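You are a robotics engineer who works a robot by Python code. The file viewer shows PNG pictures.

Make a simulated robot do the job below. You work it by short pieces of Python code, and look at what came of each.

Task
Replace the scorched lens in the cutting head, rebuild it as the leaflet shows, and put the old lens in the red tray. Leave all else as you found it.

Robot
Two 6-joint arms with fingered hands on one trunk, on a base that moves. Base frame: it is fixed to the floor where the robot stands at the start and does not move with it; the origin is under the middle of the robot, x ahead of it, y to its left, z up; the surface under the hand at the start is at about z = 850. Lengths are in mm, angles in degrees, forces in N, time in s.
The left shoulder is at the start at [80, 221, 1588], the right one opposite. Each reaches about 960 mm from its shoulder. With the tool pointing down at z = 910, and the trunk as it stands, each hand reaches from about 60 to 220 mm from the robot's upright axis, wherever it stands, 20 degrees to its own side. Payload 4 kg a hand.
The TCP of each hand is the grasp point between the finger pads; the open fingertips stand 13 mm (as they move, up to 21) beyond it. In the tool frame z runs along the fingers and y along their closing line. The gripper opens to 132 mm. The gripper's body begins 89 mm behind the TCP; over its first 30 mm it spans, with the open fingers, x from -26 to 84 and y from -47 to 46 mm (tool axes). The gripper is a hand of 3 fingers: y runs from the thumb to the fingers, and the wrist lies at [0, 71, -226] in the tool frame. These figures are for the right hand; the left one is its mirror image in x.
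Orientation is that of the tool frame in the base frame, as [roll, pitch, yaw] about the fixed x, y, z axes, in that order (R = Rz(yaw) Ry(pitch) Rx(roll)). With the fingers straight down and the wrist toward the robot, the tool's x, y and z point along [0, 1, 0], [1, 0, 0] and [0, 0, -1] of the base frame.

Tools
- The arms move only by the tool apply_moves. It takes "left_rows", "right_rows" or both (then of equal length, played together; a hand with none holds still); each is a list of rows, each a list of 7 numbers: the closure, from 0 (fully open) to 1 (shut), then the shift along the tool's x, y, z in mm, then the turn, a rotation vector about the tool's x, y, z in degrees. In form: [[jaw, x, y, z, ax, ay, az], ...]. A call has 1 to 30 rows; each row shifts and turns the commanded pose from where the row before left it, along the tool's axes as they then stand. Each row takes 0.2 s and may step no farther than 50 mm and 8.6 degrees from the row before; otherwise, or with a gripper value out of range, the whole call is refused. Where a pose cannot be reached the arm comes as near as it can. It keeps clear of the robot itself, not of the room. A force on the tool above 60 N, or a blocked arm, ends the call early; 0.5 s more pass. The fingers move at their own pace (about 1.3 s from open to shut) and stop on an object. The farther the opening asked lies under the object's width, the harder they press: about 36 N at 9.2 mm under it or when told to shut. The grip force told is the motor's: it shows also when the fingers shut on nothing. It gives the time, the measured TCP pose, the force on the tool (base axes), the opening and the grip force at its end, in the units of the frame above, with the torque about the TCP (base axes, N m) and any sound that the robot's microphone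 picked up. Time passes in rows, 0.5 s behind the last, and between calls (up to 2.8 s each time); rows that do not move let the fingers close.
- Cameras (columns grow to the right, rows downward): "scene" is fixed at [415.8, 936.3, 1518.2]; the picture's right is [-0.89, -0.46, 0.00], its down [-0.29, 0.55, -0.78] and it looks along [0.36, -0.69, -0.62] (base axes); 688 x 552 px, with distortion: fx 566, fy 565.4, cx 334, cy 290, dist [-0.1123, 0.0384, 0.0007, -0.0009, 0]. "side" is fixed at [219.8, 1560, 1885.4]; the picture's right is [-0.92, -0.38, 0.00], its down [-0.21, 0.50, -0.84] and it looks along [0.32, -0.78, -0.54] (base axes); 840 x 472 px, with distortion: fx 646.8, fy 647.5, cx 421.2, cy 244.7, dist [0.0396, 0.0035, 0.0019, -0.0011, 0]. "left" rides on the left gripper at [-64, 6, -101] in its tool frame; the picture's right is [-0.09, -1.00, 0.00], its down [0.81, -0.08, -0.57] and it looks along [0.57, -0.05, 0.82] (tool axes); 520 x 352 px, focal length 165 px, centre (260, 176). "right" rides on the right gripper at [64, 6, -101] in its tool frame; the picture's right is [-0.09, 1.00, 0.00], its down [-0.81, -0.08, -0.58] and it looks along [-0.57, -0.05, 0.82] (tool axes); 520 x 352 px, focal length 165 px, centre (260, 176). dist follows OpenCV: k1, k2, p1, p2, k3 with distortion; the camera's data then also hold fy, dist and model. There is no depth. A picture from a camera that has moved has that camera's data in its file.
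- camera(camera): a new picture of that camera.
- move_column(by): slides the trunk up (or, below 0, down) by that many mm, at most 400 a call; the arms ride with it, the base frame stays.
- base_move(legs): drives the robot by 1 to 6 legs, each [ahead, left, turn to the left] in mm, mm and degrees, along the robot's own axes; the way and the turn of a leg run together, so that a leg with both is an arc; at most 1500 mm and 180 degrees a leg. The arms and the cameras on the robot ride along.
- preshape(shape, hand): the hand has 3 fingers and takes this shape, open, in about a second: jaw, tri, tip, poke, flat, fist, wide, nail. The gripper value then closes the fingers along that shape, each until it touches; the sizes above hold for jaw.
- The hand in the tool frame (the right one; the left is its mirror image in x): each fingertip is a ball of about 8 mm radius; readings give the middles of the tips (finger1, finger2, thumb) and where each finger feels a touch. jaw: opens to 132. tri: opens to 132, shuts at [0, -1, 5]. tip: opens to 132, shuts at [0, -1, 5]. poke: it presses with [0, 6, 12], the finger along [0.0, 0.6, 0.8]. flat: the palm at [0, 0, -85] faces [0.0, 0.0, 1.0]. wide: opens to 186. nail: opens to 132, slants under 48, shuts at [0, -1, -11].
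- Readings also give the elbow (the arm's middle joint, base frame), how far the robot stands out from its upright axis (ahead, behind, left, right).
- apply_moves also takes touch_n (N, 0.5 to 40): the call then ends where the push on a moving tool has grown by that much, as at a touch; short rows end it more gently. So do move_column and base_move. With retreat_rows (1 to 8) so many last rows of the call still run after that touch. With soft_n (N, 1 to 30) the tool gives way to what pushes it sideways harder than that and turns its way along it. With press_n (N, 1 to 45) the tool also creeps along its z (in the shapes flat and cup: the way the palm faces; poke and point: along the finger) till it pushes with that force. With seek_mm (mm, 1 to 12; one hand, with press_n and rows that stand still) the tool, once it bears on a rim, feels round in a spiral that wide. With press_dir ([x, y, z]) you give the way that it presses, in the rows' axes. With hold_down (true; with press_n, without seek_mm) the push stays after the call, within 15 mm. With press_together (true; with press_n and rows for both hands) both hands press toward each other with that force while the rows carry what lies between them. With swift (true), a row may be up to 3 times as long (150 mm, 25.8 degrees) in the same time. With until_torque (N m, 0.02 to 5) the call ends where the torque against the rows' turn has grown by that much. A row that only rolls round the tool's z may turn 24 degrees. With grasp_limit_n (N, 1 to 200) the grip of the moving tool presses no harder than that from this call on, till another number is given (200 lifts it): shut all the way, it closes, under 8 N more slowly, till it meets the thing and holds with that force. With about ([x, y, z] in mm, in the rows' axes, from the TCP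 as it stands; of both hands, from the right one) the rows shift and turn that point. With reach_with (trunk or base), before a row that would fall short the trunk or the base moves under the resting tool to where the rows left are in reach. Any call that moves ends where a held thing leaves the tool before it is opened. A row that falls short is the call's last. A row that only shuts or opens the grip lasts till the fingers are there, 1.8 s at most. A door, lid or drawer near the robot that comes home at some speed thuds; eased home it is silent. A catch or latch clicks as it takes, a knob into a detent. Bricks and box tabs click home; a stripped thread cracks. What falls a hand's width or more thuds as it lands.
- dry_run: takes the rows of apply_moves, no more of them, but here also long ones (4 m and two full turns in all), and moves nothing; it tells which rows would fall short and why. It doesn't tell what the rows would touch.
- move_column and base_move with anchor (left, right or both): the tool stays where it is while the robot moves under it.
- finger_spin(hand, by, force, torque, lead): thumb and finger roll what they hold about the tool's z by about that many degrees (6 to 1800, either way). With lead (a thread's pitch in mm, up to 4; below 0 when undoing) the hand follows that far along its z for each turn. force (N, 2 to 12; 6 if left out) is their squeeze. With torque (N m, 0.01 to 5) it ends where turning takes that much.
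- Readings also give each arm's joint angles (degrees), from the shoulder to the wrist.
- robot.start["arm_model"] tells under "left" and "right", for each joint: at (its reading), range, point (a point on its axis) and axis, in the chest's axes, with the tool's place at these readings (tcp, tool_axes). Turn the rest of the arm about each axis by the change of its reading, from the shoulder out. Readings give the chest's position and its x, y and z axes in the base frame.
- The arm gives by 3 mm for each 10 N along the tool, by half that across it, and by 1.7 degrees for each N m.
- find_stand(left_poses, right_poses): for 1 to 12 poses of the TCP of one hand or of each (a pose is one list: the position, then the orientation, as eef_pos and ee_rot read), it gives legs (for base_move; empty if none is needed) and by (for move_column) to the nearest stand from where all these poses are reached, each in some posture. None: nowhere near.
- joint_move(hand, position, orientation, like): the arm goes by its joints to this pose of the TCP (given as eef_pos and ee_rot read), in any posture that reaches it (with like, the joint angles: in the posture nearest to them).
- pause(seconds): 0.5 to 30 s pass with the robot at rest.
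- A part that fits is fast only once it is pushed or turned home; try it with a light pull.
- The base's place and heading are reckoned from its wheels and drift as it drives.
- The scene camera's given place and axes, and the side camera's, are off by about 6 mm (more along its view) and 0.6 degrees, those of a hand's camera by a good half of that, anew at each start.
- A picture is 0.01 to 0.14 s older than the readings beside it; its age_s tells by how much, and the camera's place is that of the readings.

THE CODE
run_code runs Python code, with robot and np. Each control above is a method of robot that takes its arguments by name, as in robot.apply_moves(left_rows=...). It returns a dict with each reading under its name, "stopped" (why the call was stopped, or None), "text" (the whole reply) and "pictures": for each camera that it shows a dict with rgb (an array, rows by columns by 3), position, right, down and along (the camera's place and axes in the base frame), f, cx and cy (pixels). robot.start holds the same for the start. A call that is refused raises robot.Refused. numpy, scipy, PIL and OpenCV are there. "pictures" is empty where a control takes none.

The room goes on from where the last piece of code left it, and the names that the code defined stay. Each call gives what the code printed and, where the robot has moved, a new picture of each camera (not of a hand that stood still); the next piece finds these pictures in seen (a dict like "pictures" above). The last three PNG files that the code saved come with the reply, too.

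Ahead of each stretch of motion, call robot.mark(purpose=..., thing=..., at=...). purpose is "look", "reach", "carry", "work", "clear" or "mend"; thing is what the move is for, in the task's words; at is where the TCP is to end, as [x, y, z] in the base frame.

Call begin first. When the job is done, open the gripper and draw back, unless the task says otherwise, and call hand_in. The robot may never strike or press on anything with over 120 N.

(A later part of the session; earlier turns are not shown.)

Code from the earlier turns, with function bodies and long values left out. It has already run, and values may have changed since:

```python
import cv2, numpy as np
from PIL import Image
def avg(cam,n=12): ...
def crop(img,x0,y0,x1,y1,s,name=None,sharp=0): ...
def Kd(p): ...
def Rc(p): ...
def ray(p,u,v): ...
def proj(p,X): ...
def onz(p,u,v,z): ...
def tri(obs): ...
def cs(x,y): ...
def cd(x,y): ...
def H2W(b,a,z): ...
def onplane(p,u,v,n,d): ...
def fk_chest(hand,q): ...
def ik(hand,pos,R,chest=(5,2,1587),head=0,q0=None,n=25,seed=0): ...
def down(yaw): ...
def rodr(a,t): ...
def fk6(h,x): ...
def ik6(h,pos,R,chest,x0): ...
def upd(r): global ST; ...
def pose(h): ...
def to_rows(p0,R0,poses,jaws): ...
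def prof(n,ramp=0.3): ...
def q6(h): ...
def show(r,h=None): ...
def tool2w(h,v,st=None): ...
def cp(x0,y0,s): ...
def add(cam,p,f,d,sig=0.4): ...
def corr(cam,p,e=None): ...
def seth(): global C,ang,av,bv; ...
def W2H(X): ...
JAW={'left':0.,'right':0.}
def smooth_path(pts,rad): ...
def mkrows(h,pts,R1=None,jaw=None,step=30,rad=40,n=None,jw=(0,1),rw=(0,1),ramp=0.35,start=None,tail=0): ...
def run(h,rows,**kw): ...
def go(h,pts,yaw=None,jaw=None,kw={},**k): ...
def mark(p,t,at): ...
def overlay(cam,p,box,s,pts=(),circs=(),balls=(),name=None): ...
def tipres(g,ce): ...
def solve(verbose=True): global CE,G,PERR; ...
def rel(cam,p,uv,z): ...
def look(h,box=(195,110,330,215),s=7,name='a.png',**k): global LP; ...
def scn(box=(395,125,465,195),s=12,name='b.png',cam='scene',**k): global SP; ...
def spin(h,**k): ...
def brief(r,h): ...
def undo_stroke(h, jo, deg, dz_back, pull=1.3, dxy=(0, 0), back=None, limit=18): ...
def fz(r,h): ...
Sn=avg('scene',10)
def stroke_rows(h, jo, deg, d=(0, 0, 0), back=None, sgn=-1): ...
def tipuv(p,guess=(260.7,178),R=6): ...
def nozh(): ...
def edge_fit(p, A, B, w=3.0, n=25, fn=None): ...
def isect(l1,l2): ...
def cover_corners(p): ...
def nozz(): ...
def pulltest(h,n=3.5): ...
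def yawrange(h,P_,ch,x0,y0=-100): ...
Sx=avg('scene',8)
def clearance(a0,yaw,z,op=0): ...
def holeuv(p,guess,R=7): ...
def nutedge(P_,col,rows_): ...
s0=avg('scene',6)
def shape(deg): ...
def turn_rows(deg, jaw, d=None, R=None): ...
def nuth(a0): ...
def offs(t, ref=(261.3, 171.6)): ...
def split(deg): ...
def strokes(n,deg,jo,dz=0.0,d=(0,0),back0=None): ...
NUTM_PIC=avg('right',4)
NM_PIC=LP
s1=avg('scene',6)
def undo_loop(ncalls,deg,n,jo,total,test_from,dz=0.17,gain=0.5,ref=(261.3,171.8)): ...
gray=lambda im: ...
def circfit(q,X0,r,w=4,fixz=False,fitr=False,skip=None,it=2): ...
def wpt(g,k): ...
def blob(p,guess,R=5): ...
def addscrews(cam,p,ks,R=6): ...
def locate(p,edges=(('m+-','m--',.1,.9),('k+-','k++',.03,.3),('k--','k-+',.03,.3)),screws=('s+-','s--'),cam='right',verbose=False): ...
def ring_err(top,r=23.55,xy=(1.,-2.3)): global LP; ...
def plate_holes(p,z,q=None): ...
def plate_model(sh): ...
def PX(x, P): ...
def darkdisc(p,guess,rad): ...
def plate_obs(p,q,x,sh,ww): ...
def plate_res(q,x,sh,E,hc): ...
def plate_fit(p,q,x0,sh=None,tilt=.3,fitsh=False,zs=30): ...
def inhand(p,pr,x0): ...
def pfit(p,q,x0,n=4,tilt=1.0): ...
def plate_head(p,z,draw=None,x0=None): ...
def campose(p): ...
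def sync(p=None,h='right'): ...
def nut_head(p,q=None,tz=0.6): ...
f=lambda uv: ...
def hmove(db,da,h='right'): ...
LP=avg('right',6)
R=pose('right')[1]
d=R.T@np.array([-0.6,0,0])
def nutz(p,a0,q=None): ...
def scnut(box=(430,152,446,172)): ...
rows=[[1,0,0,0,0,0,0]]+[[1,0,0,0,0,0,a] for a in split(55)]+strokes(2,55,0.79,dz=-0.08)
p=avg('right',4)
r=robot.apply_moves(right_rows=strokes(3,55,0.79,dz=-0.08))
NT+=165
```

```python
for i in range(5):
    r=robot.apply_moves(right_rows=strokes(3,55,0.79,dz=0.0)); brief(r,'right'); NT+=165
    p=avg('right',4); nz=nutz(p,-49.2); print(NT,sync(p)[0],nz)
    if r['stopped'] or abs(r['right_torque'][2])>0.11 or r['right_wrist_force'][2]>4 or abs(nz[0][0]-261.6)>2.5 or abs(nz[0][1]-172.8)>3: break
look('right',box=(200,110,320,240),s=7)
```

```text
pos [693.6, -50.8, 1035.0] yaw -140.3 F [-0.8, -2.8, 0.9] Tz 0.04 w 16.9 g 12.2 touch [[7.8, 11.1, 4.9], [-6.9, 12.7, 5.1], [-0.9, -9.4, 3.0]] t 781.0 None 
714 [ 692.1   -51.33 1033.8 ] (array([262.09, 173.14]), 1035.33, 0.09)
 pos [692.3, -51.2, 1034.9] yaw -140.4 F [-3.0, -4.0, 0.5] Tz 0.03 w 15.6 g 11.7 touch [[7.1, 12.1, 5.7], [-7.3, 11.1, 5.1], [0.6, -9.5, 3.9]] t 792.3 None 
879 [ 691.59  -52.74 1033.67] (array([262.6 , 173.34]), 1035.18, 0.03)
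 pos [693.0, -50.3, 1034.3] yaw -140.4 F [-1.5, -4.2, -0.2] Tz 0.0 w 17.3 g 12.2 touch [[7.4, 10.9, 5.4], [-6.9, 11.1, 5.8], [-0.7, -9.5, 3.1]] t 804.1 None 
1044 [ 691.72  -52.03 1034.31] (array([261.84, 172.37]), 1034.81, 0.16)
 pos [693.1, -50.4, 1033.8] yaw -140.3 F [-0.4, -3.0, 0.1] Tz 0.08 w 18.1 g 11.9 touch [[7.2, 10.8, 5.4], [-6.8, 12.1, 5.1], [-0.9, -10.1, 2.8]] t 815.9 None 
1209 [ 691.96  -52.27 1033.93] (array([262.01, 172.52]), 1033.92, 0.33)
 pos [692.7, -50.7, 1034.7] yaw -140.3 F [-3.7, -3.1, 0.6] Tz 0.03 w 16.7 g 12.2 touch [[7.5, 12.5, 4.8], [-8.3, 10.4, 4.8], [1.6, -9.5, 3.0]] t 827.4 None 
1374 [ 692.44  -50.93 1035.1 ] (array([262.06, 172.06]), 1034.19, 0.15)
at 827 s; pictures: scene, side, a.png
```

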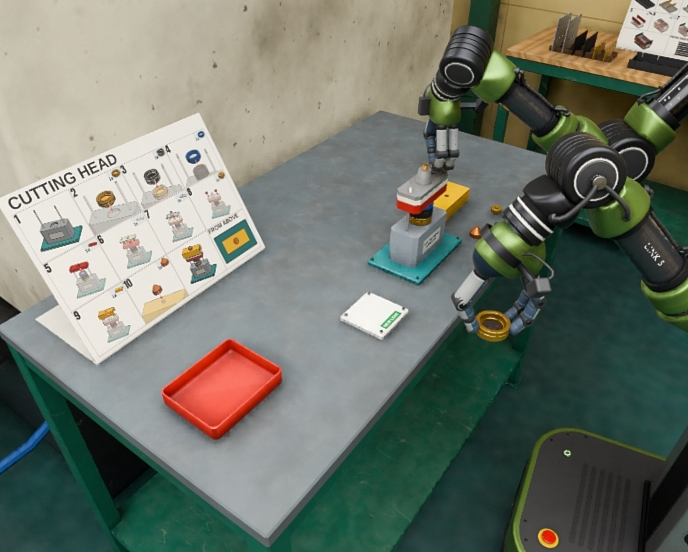

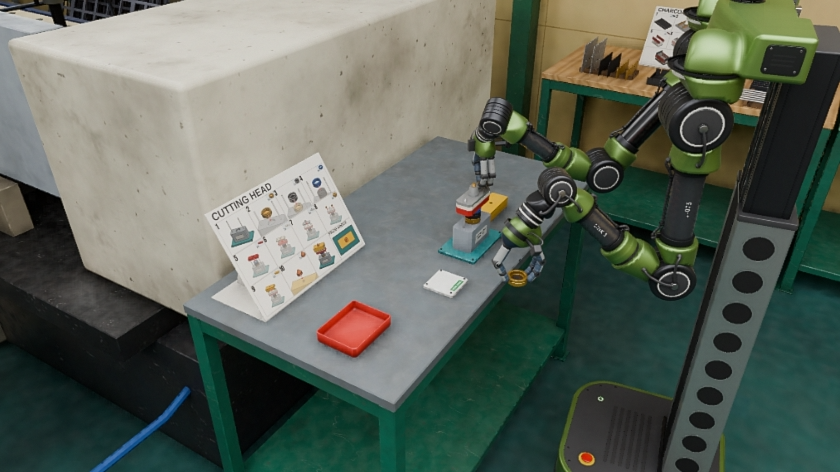

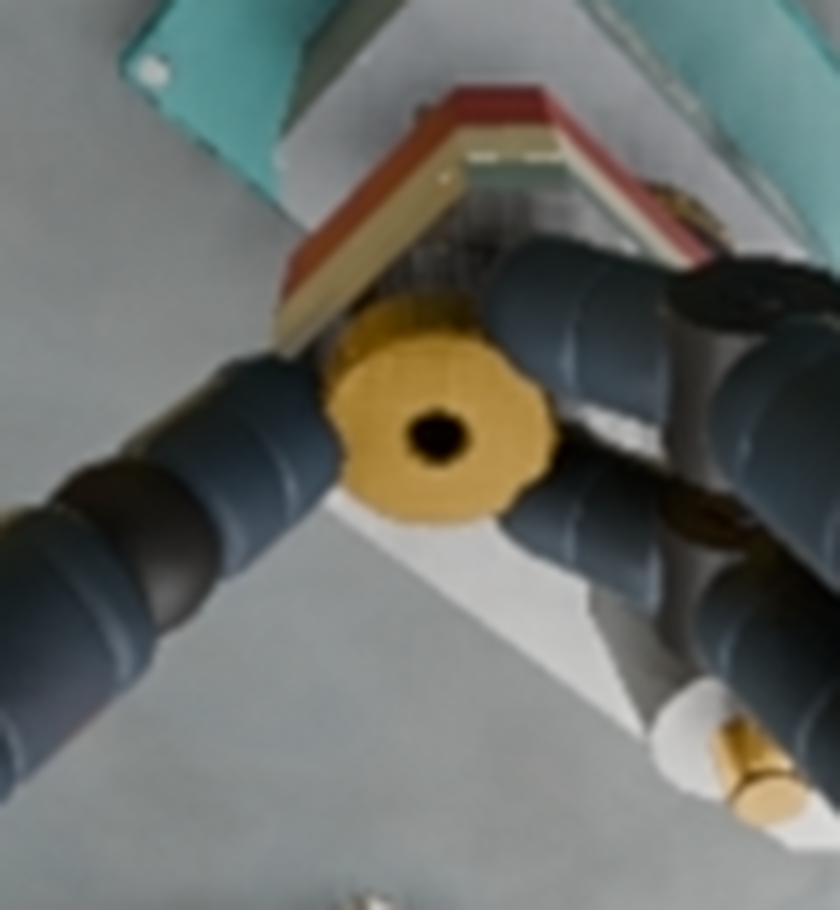

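```python
for i in range(4):
    r=robot.apply_moves(right_rows=strokes(3,55,0.79,dz=-0.08)); brief(r,'right'); NT+=165
    p=avg('right',4); nz=nutz(p,-49.2); print(NT,sync(p)[0],nz)
    if r['stopped'] or abs(r['right_torque'][2])>0.10 or r['right_wrist_force'][2]>4 or abs(nz[0][0]-261.6)>2.5 or abs(nz[0][1]-172)>3: break
look('right',box=(200,110,320,240),s=7)
```

```text
pos [693.1, -50.8, 1034.4] yaw -140.7 F [-1.6, -2.4, -0.6] Tz 0.02 w 16.0 g 11.8 touch [[7.5, 11.3, 5.1], [-6.6, 10.8, 4.8], [-1.4, -9.9, 3.8]] t 839.6 None 
1539 [ 691.75  -51.13 1035.04] (array([262.23, 171.62]), 1033.38, 0.25)
 pos [693.0, -51.4, 1033.2] yaw -140.3 F [-1.7, -1.9, 0.1] Tz 0.04 w 18.9 g 12.0 touch [[8.7, 11.6, 5.7], [-8.2, 11.1, 5.0], [0.2, -10.0, 2.7]] t 851.2 None 
1704 [ 690.55  -51.32 1033.83] (array([262.18, 172.36]), 1033.31, 0.04)
 pos [693.0, -51.9, 1033.4] yaw -140.4 F [-2.7, -2.7, 0.3] Tz 0.02 w 15.2 g 12.0 touch [[7.0, 11.9, 5.2], [-7.5, 11.9, 4.8], [0.1, -9.0, 3.9]] t 862.3 None 
1869 [ 692.59  -52.4  1033.24] (array([262.9 , 172.13]), 1032.33, 0.13)
 pos [693.6, -50.5, 1032.1] yaw -140.3 F [-3.2, -3.6, -0.1] Tz 0.04 w 15.7 g 12.5 touch [[7.4, 11.7, 5.0], [-6.7, 10.2, 5.4], [-1.2, -10.2, 3.5]] t 873.8 None 
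2034 [ 693.05  -52.37 1032.85] (array([262.23, 171.49]), 1032.62, 0.11)
at 874 s; pictures: scene, side, a.png
```

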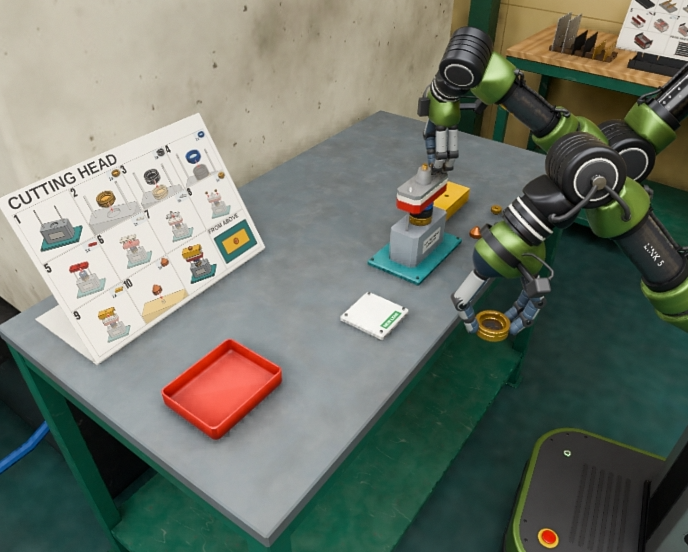

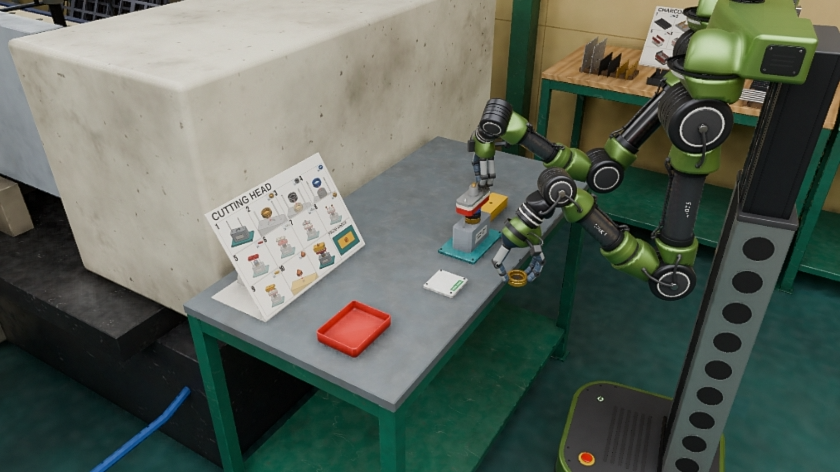

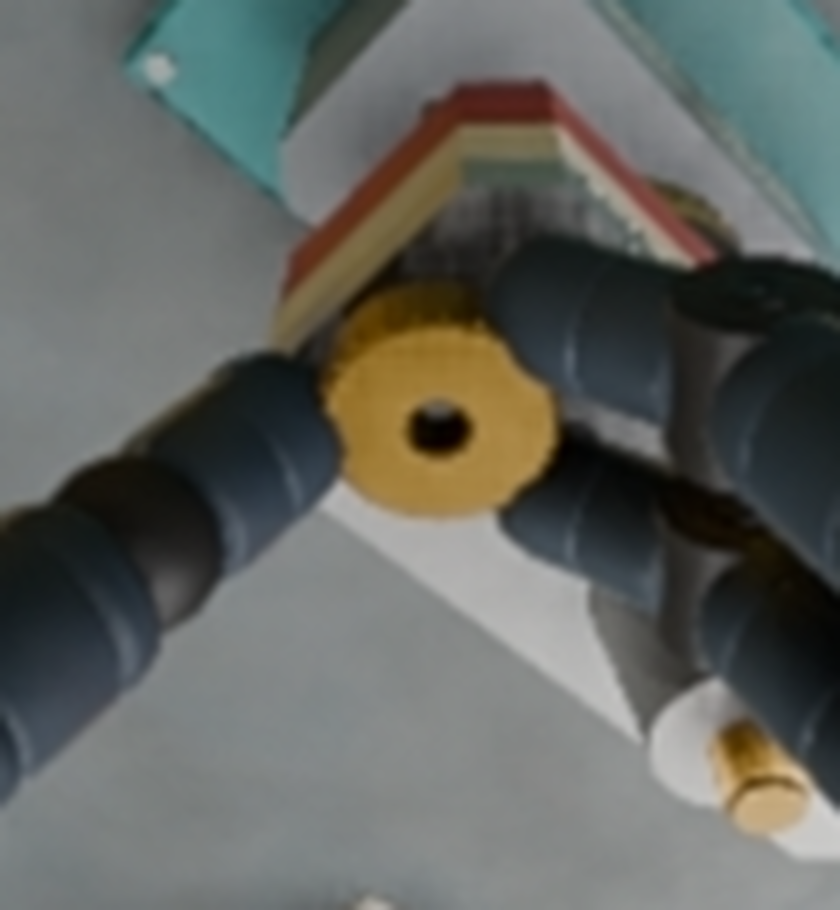

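```python
def tight_stroke(back,fwd,jo=0.79,ut=0.12,dz=0,d=(0,0),grip=None,step=9):
    rows=[[jo,0,0,0,0,0,0]]+[[jo,float(d[0]) if k==0 else 0,float(d[1]) if k==0 else 0,-dz if k==0 else 0,0,0,-a] for k,a in enumerate(split(back))]+[[1,0,0,0,0,0,0]]
    r=robot.apply_moves(right_rows=rows,**({} if grip is None else {'grasp_limit_n':grip})); upd(r); y0=r['right_ee_rot'][2]; T0=r['right_torque'][2]
    n=int(np.ceil(fwd/step))
    r=robot.apply_moves(right_rows=[[1,0,0,0,0,0,fwd/n]]*n,until_torque=ut); print(' from yaw',y0,'T0',T0); brief(r,'right')
    return r,y0-r['right_ee_rot'][2]
for i in range(4):
    r,da=tight_stroke(55,55,step=11); NT+=da
    p=avg('right',4); print(round(NT),sync(p)[0],nutz(p,-49.2))
    if r['stopped'] or r['right_torque'][2]>0.1: break
look('right',box=(200,110,320,240),s=7)
```

```text
from yaw -85.5 T0 0.0
 pos [692.1, -50.6, 1033.0] yaw -140.4 F [-1.5, -2.4, 0.4] Tz 0.04 w 17.8 g 12.4 touch [[8.4, 10.3, 5.0], [-6.1, 10.4, 4.5], [-0.9, -9.9, 3.3]] t 879.4 None 
2089 [ 691.49  -51.22 1033.59] (array([261.66, 171.61]), 1031.99, 0.03)
 from yaw -85.4 T0 -0.01
 pos [692.7, -51.1, 1033.0] yaw -140.7 F [-0.5, -3.6, 0.2] Tz 0.03 w 18.1 g 12.2 touch [[8.1, 10.3, 5.0], [-7.1, 12.0, 3.9], [-0.5, -10.6, 2.6]] t 884.4 None 
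2144 [ 691.3   -51.25 1033.55] (array([261.5 , 171.66]), 1032.0, 0.04)
 from yaw -85.4 T0 -0.01
 pos [692.2, -50.6, 1032.9] yaw -140.6 F [-1.8, -0.5, 0.1] Tz 0.04 w 15.8 g 11.7 touch [[7.8, 10.7, 4.7], [-6.9, 11.2, 5.6], [-1.4, -10.7, 4.4]] t 889.0 None 
2199 [ 691.15  -51.44 1033.81] (array([261.6 , 172.23]), 1032.75, 0.04)
 from yaw -85.4 T0 -0.01
 pos [691.1, -52.3, 1034.2] yaw -140.5 F [-3.8, -2.2, -0.9] Tz 0.04 w 15.7 g 12.1 touch [[9.8, 10.1, 5.7], [-8.2, 12.4, 4.9], [-1.9, -10.3, 4.0]] t 894.0 None 
2254 [ 691.56  -53.57 1032.99] (array([262.51, 172.36]), 1031.77, 0.07)
at 894 s; pictures: scene, side, a.png
```

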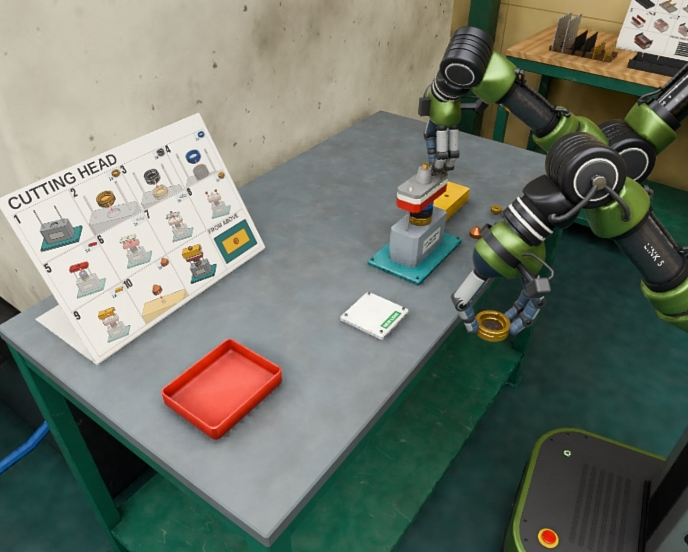

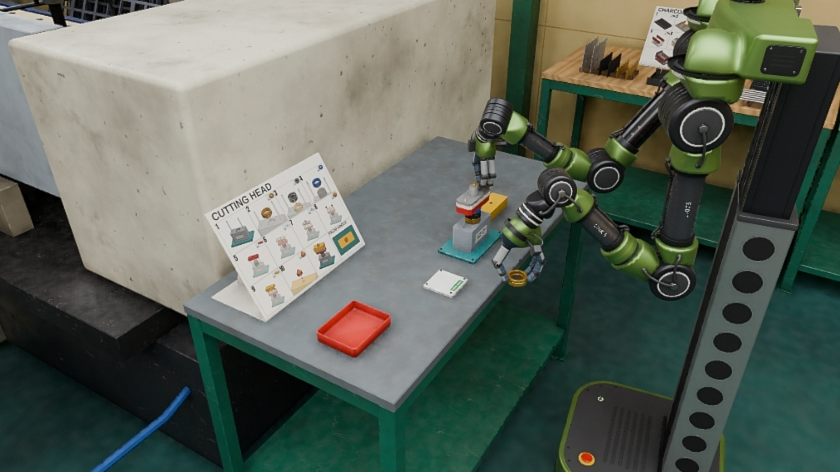

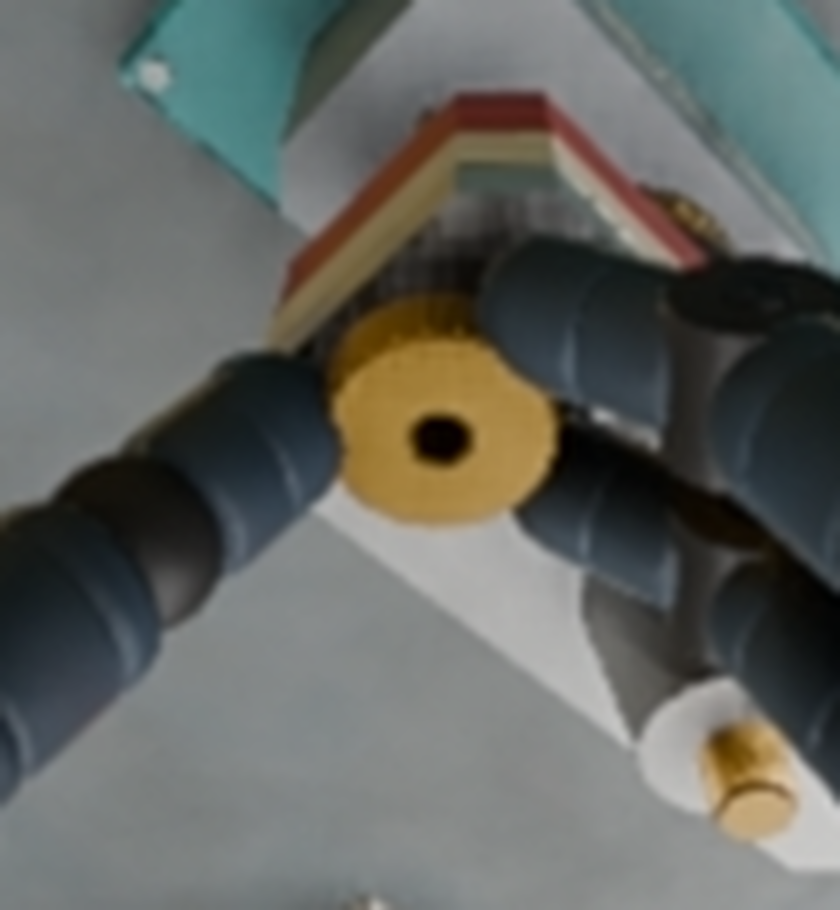

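```python
pics={k:v for k,v in globals().items() if isinstance(v,dict) and 'rgb' in v}
for k,v in pics.items():
    print(k,v['rgb'].shape[:2],np.round(campose(v)[0],0) if v['rgb'].shape[0]==352 else '',np.round(campose(v)[1][2],0) if v['rgb'].shape[0]==352 else '')
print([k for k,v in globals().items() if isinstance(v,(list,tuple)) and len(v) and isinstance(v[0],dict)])
c=crop(LP['rgb'],240,145,285,195,18).astype(float); Image.fromarray(np.clip((c/255)**0.5*255,0,255).astype(np.uint8)).save('a.png')
print(r['text'])
```

```text
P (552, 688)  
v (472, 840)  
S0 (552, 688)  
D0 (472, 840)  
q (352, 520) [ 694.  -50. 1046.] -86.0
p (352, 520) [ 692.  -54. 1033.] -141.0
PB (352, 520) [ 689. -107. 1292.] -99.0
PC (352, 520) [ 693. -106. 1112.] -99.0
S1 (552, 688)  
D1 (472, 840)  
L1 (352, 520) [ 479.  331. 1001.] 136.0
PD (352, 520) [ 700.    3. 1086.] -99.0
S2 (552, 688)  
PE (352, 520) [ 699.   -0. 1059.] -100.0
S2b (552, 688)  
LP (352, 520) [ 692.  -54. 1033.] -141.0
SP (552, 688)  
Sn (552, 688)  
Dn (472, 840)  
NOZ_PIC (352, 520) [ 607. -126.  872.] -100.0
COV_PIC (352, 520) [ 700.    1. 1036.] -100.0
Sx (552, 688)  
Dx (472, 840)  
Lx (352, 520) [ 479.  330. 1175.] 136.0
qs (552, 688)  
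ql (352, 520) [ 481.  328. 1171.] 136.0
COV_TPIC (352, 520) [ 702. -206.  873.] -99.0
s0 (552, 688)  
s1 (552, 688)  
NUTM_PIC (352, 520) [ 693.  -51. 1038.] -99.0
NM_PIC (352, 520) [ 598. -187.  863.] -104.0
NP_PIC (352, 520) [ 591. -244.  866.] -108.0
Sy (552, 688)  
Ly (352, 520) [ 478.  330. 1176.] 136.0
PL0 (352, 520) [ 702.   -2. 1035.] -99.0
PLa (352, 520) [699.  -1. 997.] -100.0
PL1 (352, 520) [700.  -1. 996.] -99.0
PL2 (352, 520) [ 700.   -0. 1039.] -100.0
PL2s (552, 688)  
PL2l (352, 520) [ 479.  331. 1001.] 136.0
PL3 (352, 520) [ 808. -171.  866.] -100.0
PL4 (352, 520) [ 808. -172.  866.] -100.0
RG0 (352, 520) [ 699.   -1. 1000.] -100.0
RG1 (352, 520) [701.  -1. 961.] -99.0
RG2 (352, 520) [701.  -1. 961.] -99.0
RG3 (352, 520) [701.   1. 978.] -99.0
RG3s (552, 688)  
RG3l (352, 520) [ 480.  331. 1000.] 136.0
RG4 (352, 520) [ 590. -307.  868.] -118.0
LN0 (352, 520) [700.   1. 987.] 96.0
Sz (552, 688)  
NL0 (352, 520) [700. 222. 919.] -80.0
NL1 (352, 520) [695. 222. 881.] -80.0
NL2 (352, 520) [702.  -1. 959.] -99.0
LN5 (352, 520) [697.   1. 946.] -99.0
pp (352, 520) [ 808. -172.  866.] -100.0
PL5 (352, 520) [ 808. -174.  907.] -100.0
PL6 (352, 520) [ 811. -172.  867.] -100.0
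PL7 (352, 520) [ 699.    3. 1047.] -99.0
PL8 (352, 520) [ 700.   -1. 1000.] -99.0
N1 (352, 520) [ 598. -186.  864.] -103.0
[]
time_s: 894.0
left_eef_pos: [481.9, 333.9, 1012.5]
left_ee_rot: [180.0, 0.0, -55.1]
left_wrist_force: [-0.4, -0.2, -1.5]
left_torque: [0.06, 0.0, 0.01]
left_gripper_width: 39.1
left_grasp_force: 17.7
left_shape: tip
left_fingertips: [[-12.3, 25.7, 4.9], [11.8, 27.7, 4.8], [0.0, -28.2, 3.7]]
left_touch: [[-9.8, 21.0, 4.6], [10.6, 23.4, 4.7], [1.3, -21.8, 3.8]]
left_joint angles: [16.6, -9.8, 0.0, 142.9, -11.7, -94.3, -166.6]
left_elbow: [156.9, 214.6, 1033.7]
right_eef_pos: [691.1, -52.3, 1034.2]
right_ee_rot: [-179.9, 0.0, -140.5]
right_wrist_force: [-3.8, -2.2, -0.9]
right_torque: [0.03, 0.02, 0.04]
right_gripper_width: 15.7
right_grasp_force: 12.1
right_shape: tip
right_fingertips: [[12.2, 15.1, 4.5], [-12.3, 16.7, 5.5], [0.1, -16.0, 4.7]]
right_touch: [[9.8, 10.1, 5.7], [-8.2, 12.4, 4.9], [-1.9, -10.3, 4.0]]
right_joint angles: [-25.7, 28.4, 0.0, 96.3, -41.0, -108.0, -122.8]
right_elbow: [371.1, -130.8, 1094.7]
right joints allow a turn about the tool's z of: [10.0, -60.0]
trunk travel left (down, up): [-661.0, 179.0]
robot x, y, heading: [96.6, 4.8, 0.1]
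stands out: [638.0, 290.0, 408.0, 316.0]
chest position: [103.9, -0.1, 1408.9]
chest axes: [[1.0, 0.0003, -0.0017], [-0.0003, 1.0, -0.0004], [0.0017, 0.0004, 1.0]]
at 894 s; pictures: a.png
```

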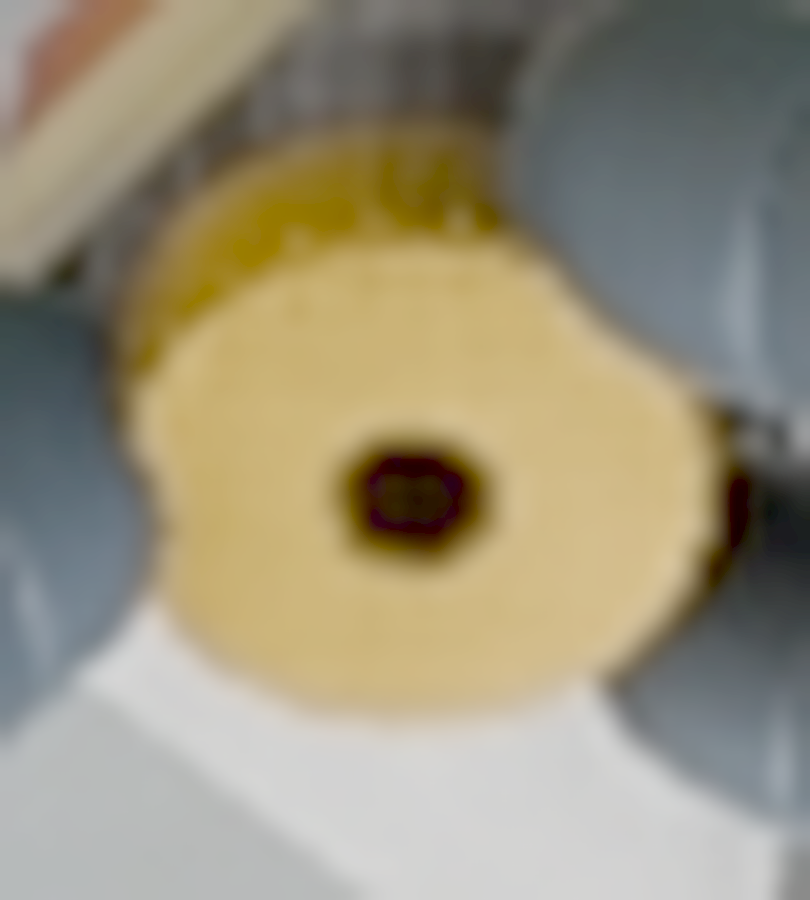

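```python
print(nutz(NUTM_PIC,-49.2),nutz(LP,-49.2))
for pp in (NUTM_PIC,LP):
    q=locate(pp,edges=(('m+-','m--',.1,.9),),verbose=True); X=circfit(q,H2W(0,-49.5,1032),12.25,w=2.5,it=3); print(W2H(X[0]),X[2:])
Image.fromarray(np.hstack([crop(pp['rgb'],215,115,305,235,7) for pp in (NUTM_PIC,LP)])).save('a.png')
Image.fromarray(np.hstack([crop(pp['rgb'],410,145,460,195,12) for pp in (s0,s1)])).save('b.png')
```

```text
(array([262.23, 173.92]), 1037.83, 0.09) (array([262.53, 172.36]), 1031.71, 0.09)
locate [0.1, 0.12, -0.68, -0.14, 0.01, -0.01] rms 0.58
[   0.09  -48.66 1037.19] (0.14823247524447947, 60)
locate [2.05, 1.36, -0.04, -0.04, -0.0, 0.05] rms 0.83
[   0.22  -49.04 1031.48] (0.1899673616315969, 60)
at 894 s; pictures: a.png, b.png
```

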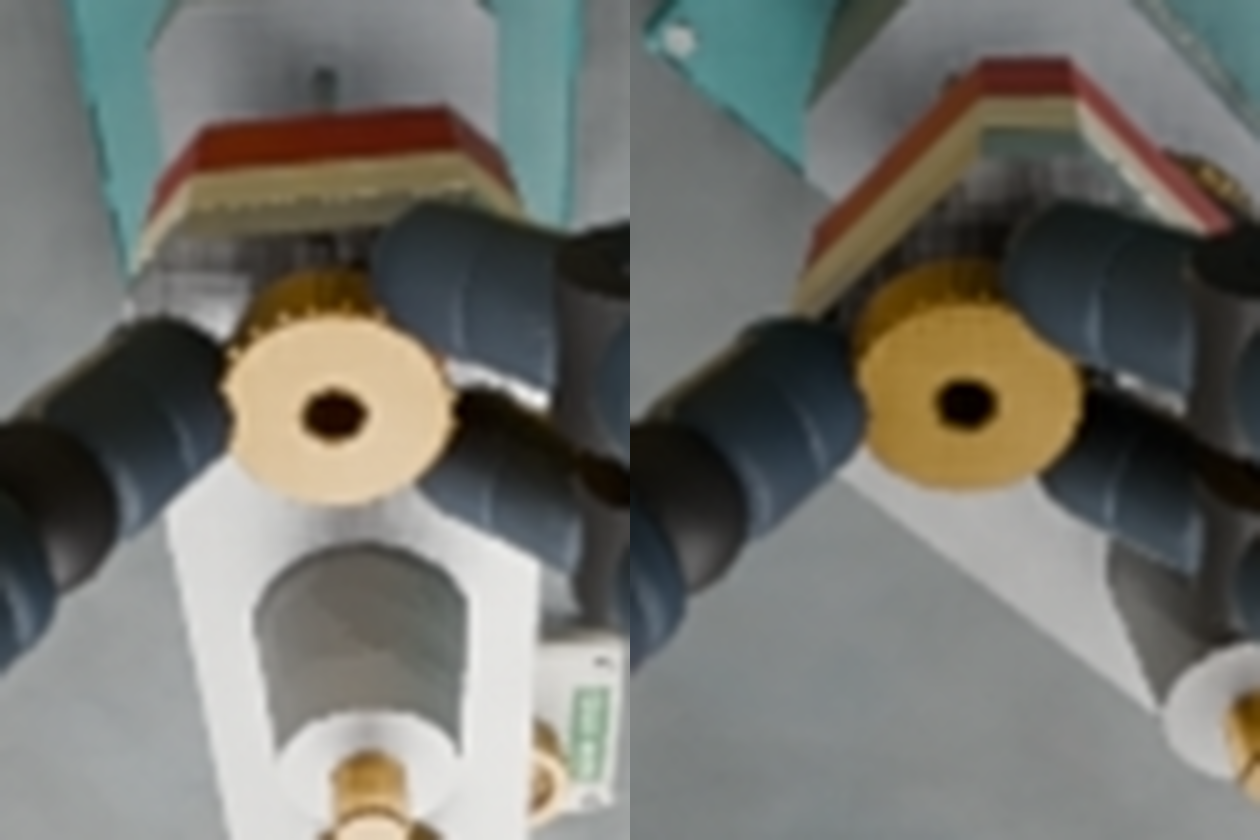

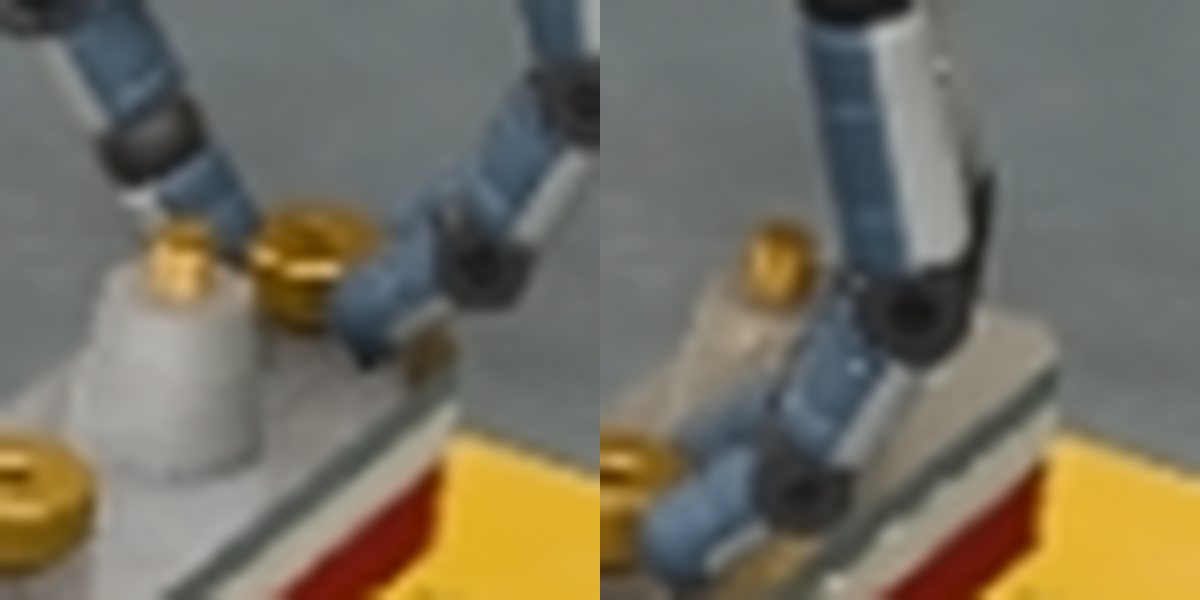

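```python
R=pose('right')[1]; d=R.T@np.array([0.3,0.5,0])
r,da=tight_stroke(55,55,step=8,grip=25,d=d[:2]); NT+=da
print(r['right_torque'],r['right_fingertips'])
look('right',box=(215,115,305,235),s=7); print(round(NT),sync(LP)[0],nutz(LP,-49.2))
```

```text
from yaw -85.2 T0 0.04
 pos [692.6, -50.7, 1033.6] yaw -140.2 F [-0.2, -3.2, 0.1] Tz 0.1 w 17.8 g 25.4 touch [[7.3, 12.2, 5.4], [-9.0, 10.8, 3.1], [0.7, -10.8, 3.5]] t 899.5 None 
[0.04, 0.05, 0.1] [[12.6, 16.3, 5.0], [-12.1, 14.6, 4.2], [0.1, -15.6, 2.7]]
2310 [ 692.83  -51.84 1034.33] (array([262.58, 171.9 ]), 1033.32, 0.21)
at 899 s; pictures: scene, side, a.png
```

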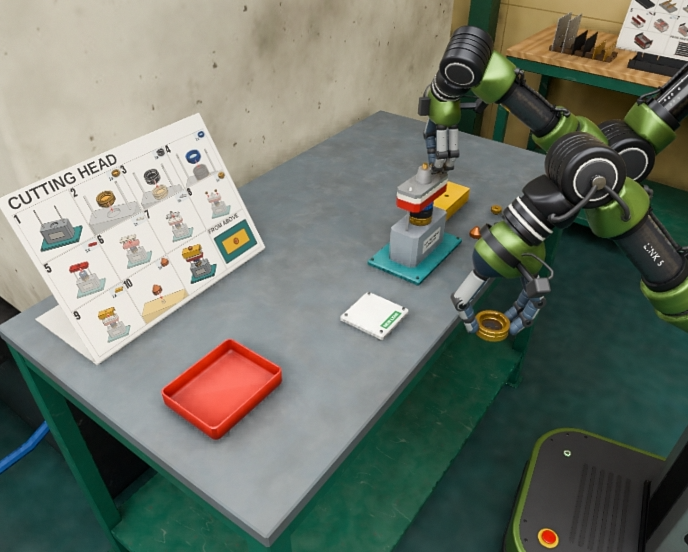

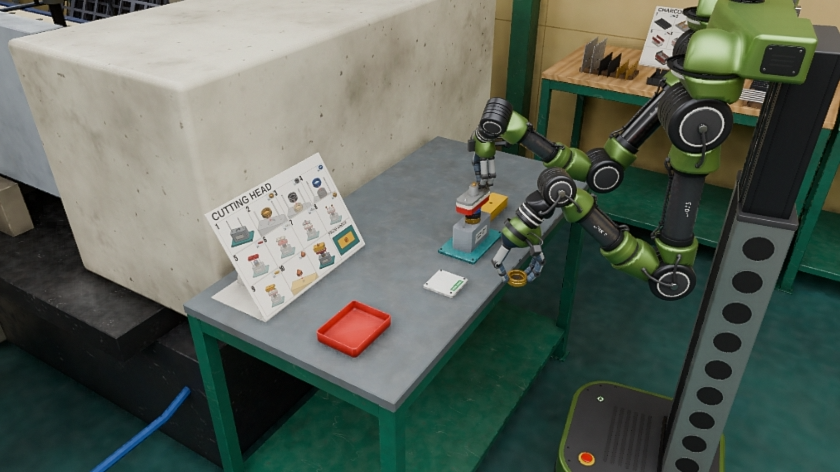

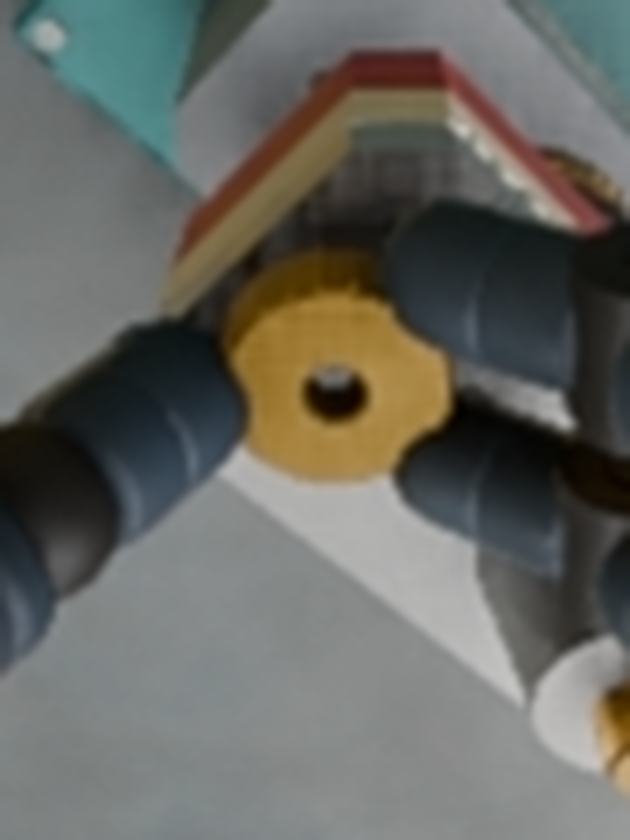

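```python
A1=avg('right',16)
def rimprof(p,a0=-49.5,z=1032,angs=np.arange(-60,61,1.0)):
    q=locate(p,edges=(('m+-','m--',.1,.9),)); X=circfit(q,H2W(0,a0,z),12.25,w=2.5,it=3)[0]
    v=(q['position']-X)[:2]; th0=np.degrees(np.arctan2(v[1],v[0])); th0=round(th0/10)*10
    im=p['rgb'].astype(np.float32); out=[]
    for dz in np.arange(1.0,-9,-.25):
        t=np.radians(th0+angs); uv=proj(q,X+np.c_[12.25*np.cos(t),12.25*np.sin(t),dz+0*t]).astype(np.float32)
        out.append(cv2.remap(im,uv[None,:,0],uv[None,:,1],cv2.INTER_CUBIC)[0])
    print('th0',th0,W2H(X)); return np.array(out)
r,da=tight_stroke(55,55,step=8,grip=25,ut=0.15); NT+=da
print(r['right_torque'],r['right_fingertips'])
A2=avg('right',16); print(round(NT),sync(A2)[0],nutz(A2,-49.2))
U=[rimprof(pp) for pp in (p,A1,A2)]
Image.fromarray(cv2.resize(np.clip(np.vstack(U)*1.6,0,255).astype(np.uint8),None,fx=8,fy=6,interpolation=cv2.INTER_CUBIC)).save('b.png')
Image.fromarray(np.hstack([crop(pp['rgb'],238,145,286,195,14) for pp in (A1,A2)])).save('a.png')
```

```text
from yaw -85.3 T0 0.04
 pos [692.8, -50.6, 1033.9] yaw -140.2 F [-3.2, -5.0, 0.1] Tz 0.05 w 15.2 g 25.2 touch [[8.3, 12.0, 5.3], [-8.9, 10.1, 5.0], [1.7, -9.5, 3.0]] t 904.6 None 
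[0.05, 0.06, 0.05] [[11.9, 15.2, 5.2], [-11.6, 13.9, 5.1], [0.4, -15.2, 2.7]]
2364 [ 692.2   -52.11 1032.66] (array([262.41, 172.06]), 1033.09, 0.11)
th0 -140 [   0.27  -48.99 1031.44]
th0 -140 [   1.51  -48.32 1029.67]
th0 -140 [   1.15  -48.58 1030.09]
at 905 s; pictures: scene, side, b.png, a.png
```

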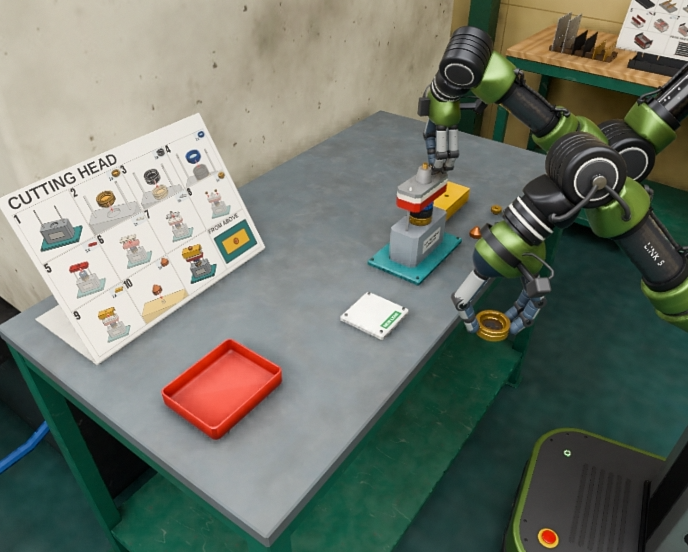

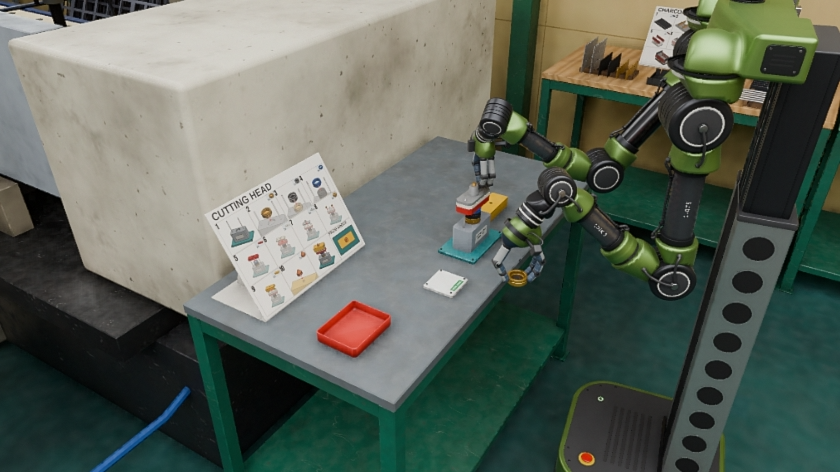

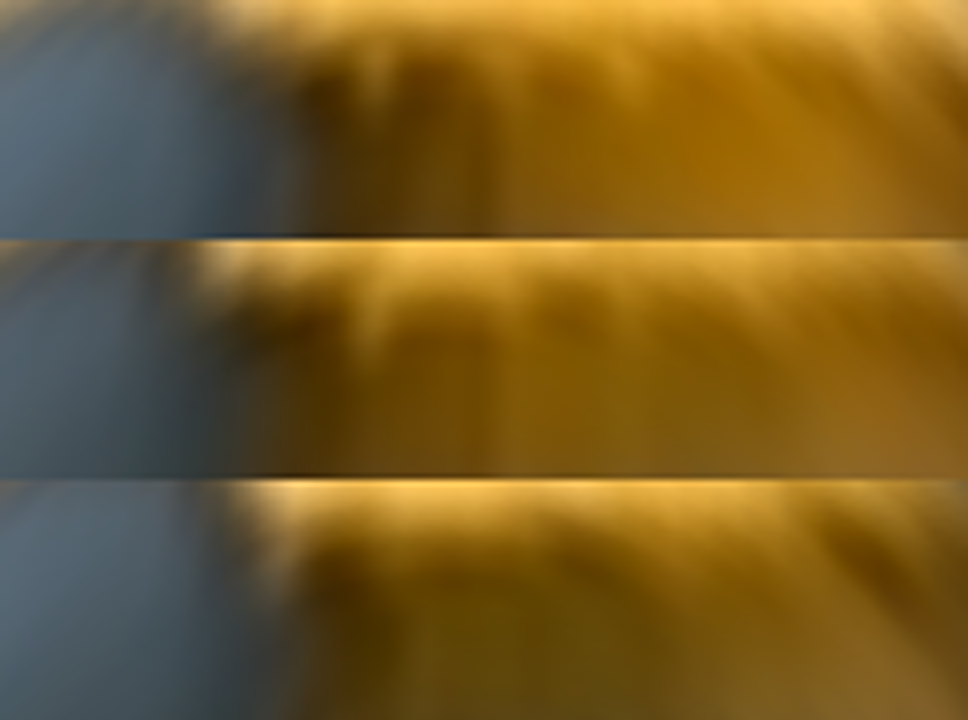

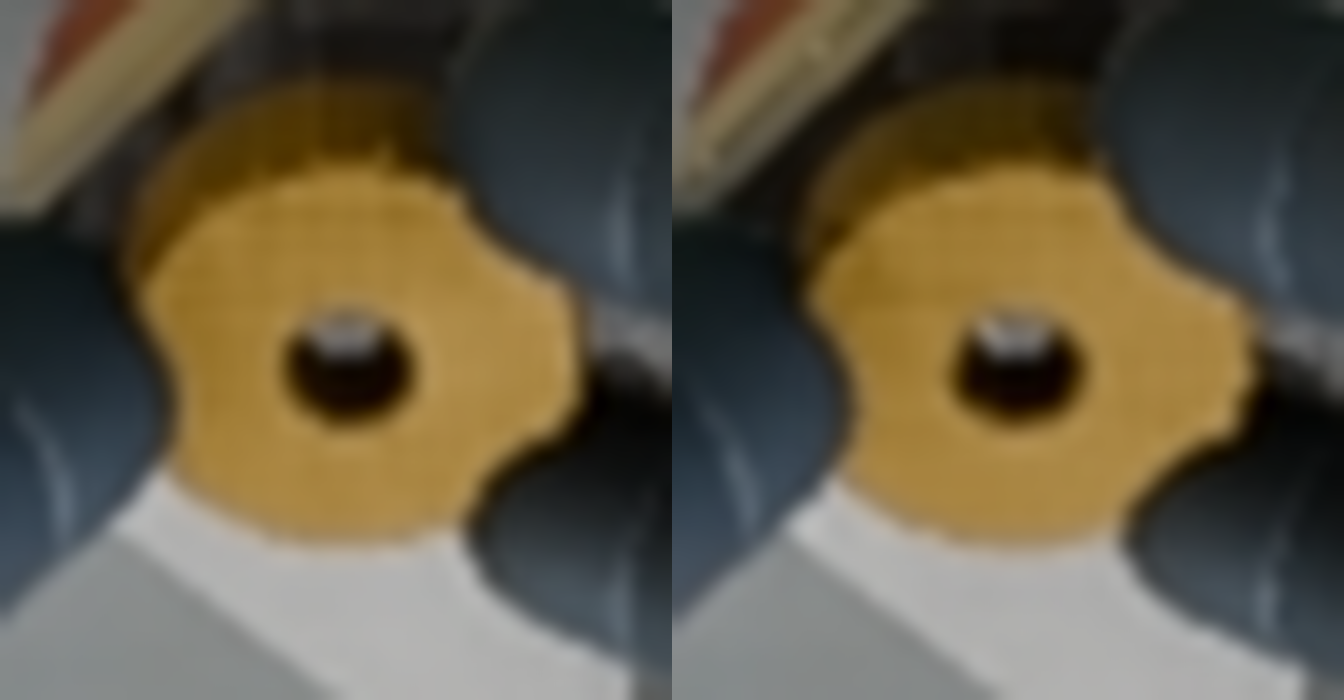

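```python
Image.fromarray(np.hstack([crop(pp['rgb'],400,145,460,205,7) for pp in (Sn,Sx,s0)])).save('a.png')
# thickness of the loose nut from the side wall, seen in two pictures
ims=[]
for pp,c0 in ((NM_PIC,[597.9,-184.2,863.7]),(NUTM_PIC,list(H2W(0.09,-48.66,1037.19)))):
    q=corr('right',pp); X=circfit(q,np.array(c0,float),12.25,w=3,it=3)[0]; print(X)
    v=(q['position']-X)[:2]; th0=np.arctan2(v[1],v[0]); im=pp['rgb'].astype(np.float32); prof_=[]
    for dz in np.arange(1,-20,-1.):
        t=th0+np.radians(np.arange(-5,30,2.)); uv=proj(q,X+np.c_[12.25*np.cos(t),12.25*np.sin(t),dz+0*t]).astype(np.float32)
        v_=cv2.remap(im,uv[None,:,0],uv[None,:,1],cv2.INTER_CUBIC)[0].mean(0); prof_.append((dz,int(v_[0]),int(v_[2])))
    print(prof_)
Image.fromarray(np.hstack([crop(pp['rgb'],238,145,286,195,14) for pp in (NM_PIC,NUTM_PIC)])).save('b.png')
```

```text
[ 597.87 -184.14  863.63]
[(np.float64(1.0), 189, 115), (np.float64(0.0), 145, 72), (np.float64(-1.0), 108, 38), (np.float64(-2.0), 77, 17), (np.float64(-3.0), 52, 6), (np.float64(-4.0), 37, 1), (np.float64(-5.0), 29, 0), (np.float64(-6.0), 29, 0), (np.float64(-7.0), 28, 1), (np.float64(-8.0), 27, 2), (np.float64(-9.0), 23, 3), (np.float64(-10.0), 15, 1), (np.float64(-11.0), 7, 0), (np.float64(-12.0), 3, 0), (np.float64(-13.0), 2, 0), (np.float64(-14.0), 2, 0), (np.float64(-15.0), 2, 0), (np.float64(-16.0), 2, 1), (np.float64(-17.0), 4, 2), (np.float64(-18.0), 6, 3), (np.float64(-19.0), 8, 5)]
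[ 692.72  -48.07 1037.01]
[(np.float64(1.0), 208, 133), (np.float64(0.0), 167, 87), (np.float64(-1.0), 129, 46), (np.float64(-2.0), 107, 22), (np.float64(-3.0), 92, 8), (np.float64(-4.0), 87, 4), (np.float64(-5.0), 85, 2), (np.float64(-6.0), 86, 4), (np.float64(-7.0), 86, 8), (np.float64(-8.0), 86, 15), (np.float64(-9.0), 82, 24), (np.float64(-10.0), 74, 29), (np.float64(-11.0), 62, 32), (np.float64(-12.0), 53, 35), (np.float64(-13.0), 50, 38), (np.float64(-14.0), 49, 41), (np.float64(-15.0), 49, 42), (np.float64(-16.0), 46, 39), (np.float64(-17.0), 43, 34), (np.float64(-18.0), 43, 32), (np.float64(-19.0), 50, 36)]
at 905 s; pictures: a.png, b.png
```

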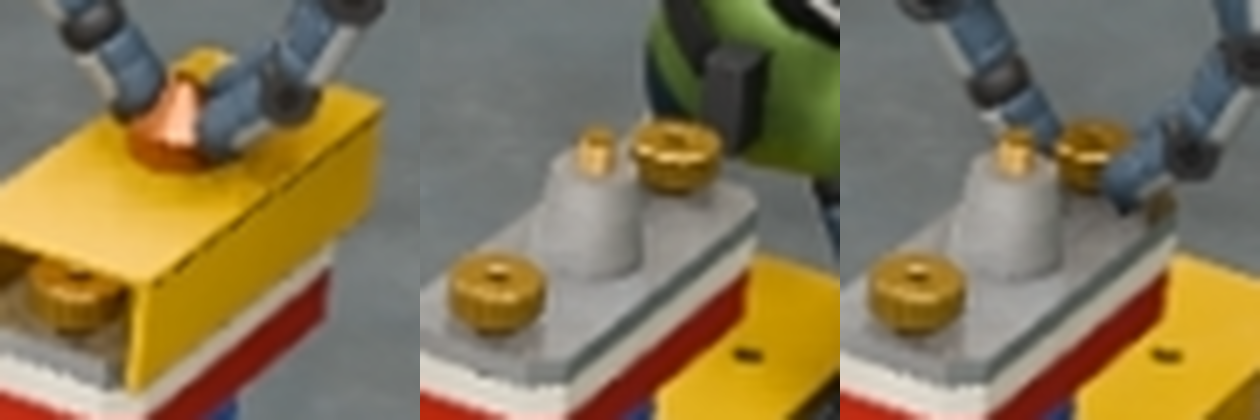

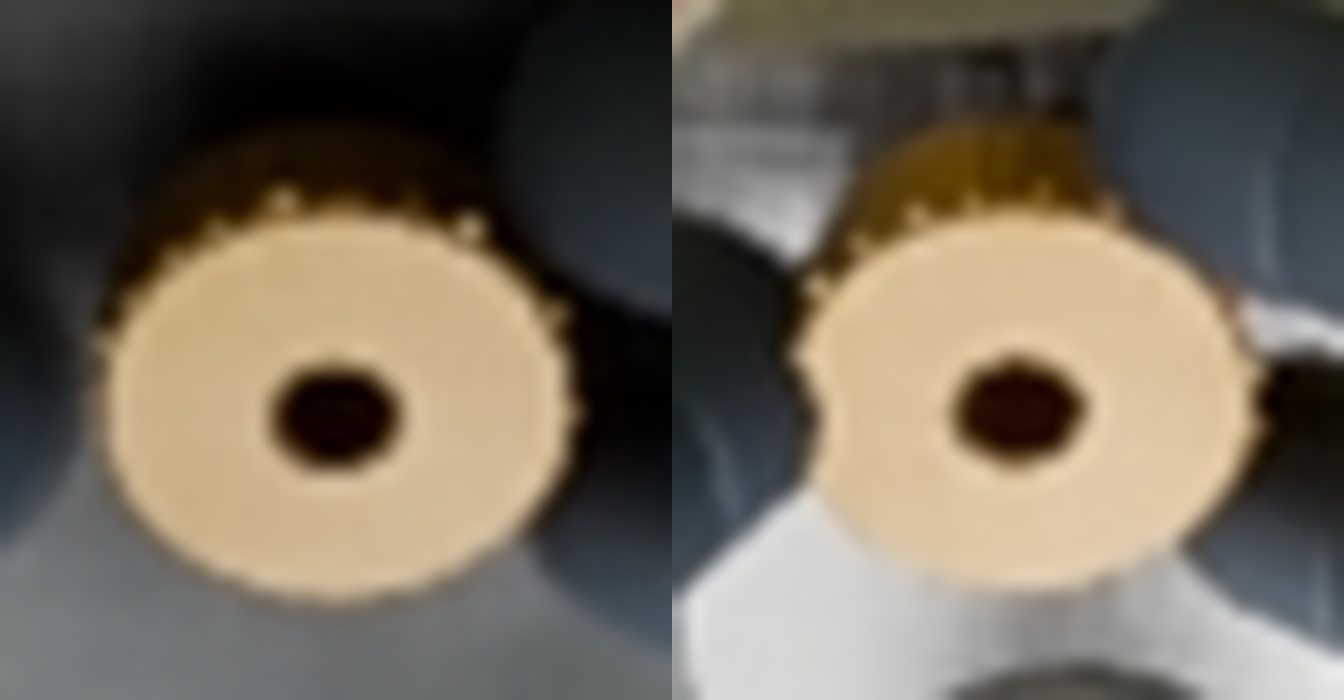

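```python
R=pose('right')[1]; d=R.T@np.array([-0.2,0.2,0])
rows=[[0.78,0,0,0,0,0,0],[0.78,d[0],d[1],0,0,0,-8]]+[[0.78,0,0,0,0,0,-a] for a in (19,19,9)]
r=robot.apply_moves(right_rows=rows); JAW['right']=0.78; brief(r,'right')
B1=avg('right',16); SB1=avg('scene',16)
def scprof(pp,x0=434,x1=440,y0=157,y1=178):
    c=pp['rgb'][y0:y1,x0:x1].astype(float); return ((c[...,0]-c[...,2])/(c.sum(2)+1)*100).mean(1).round().astype(int)
for pp in (Sx,SB1): print(scprof(pp))
q=locate(B1,edges=(('m+-','m--',.1,.9),),verbose=True); X=circfit(q,H2W(0,-49.5,1032),12.25,w=2.5,it=3); print(W2H(X[0]),X[2:])
Image.fromarray(np.hstack([crop(pp['rgb'],415,150,455,190,16) for pp in (Sx,SB1)])).save('a.png')
Image.fromarray(crop(B1['rgb'],230,135,294,205,14)).save('b.png')
```

```text
pos [694.2, -49.1, 1033.8] yaw -85.3 F [-0.4, -0.6, 0.5] Tz 0.02 w 29.0 g 0.0 touch None t 907.9 None 
[ 7  3  0  6 28 30 29 42 50 39 23 44 52 45 35 30  8  4  3  2  2]
[-2 -2 -2 -1  2 11 26 37 54 50 40 22 46 50 40 37 18  7  4  3  3]
locate [-1.73, 0.8, -1.25, -0.12, 0.04, 0.0] rms 0.73
[   0.6   -50.18 1033.29] (0.17702823812812074, 60)
at 908 s; pictures: scene, right, side, a.png, b.png
```

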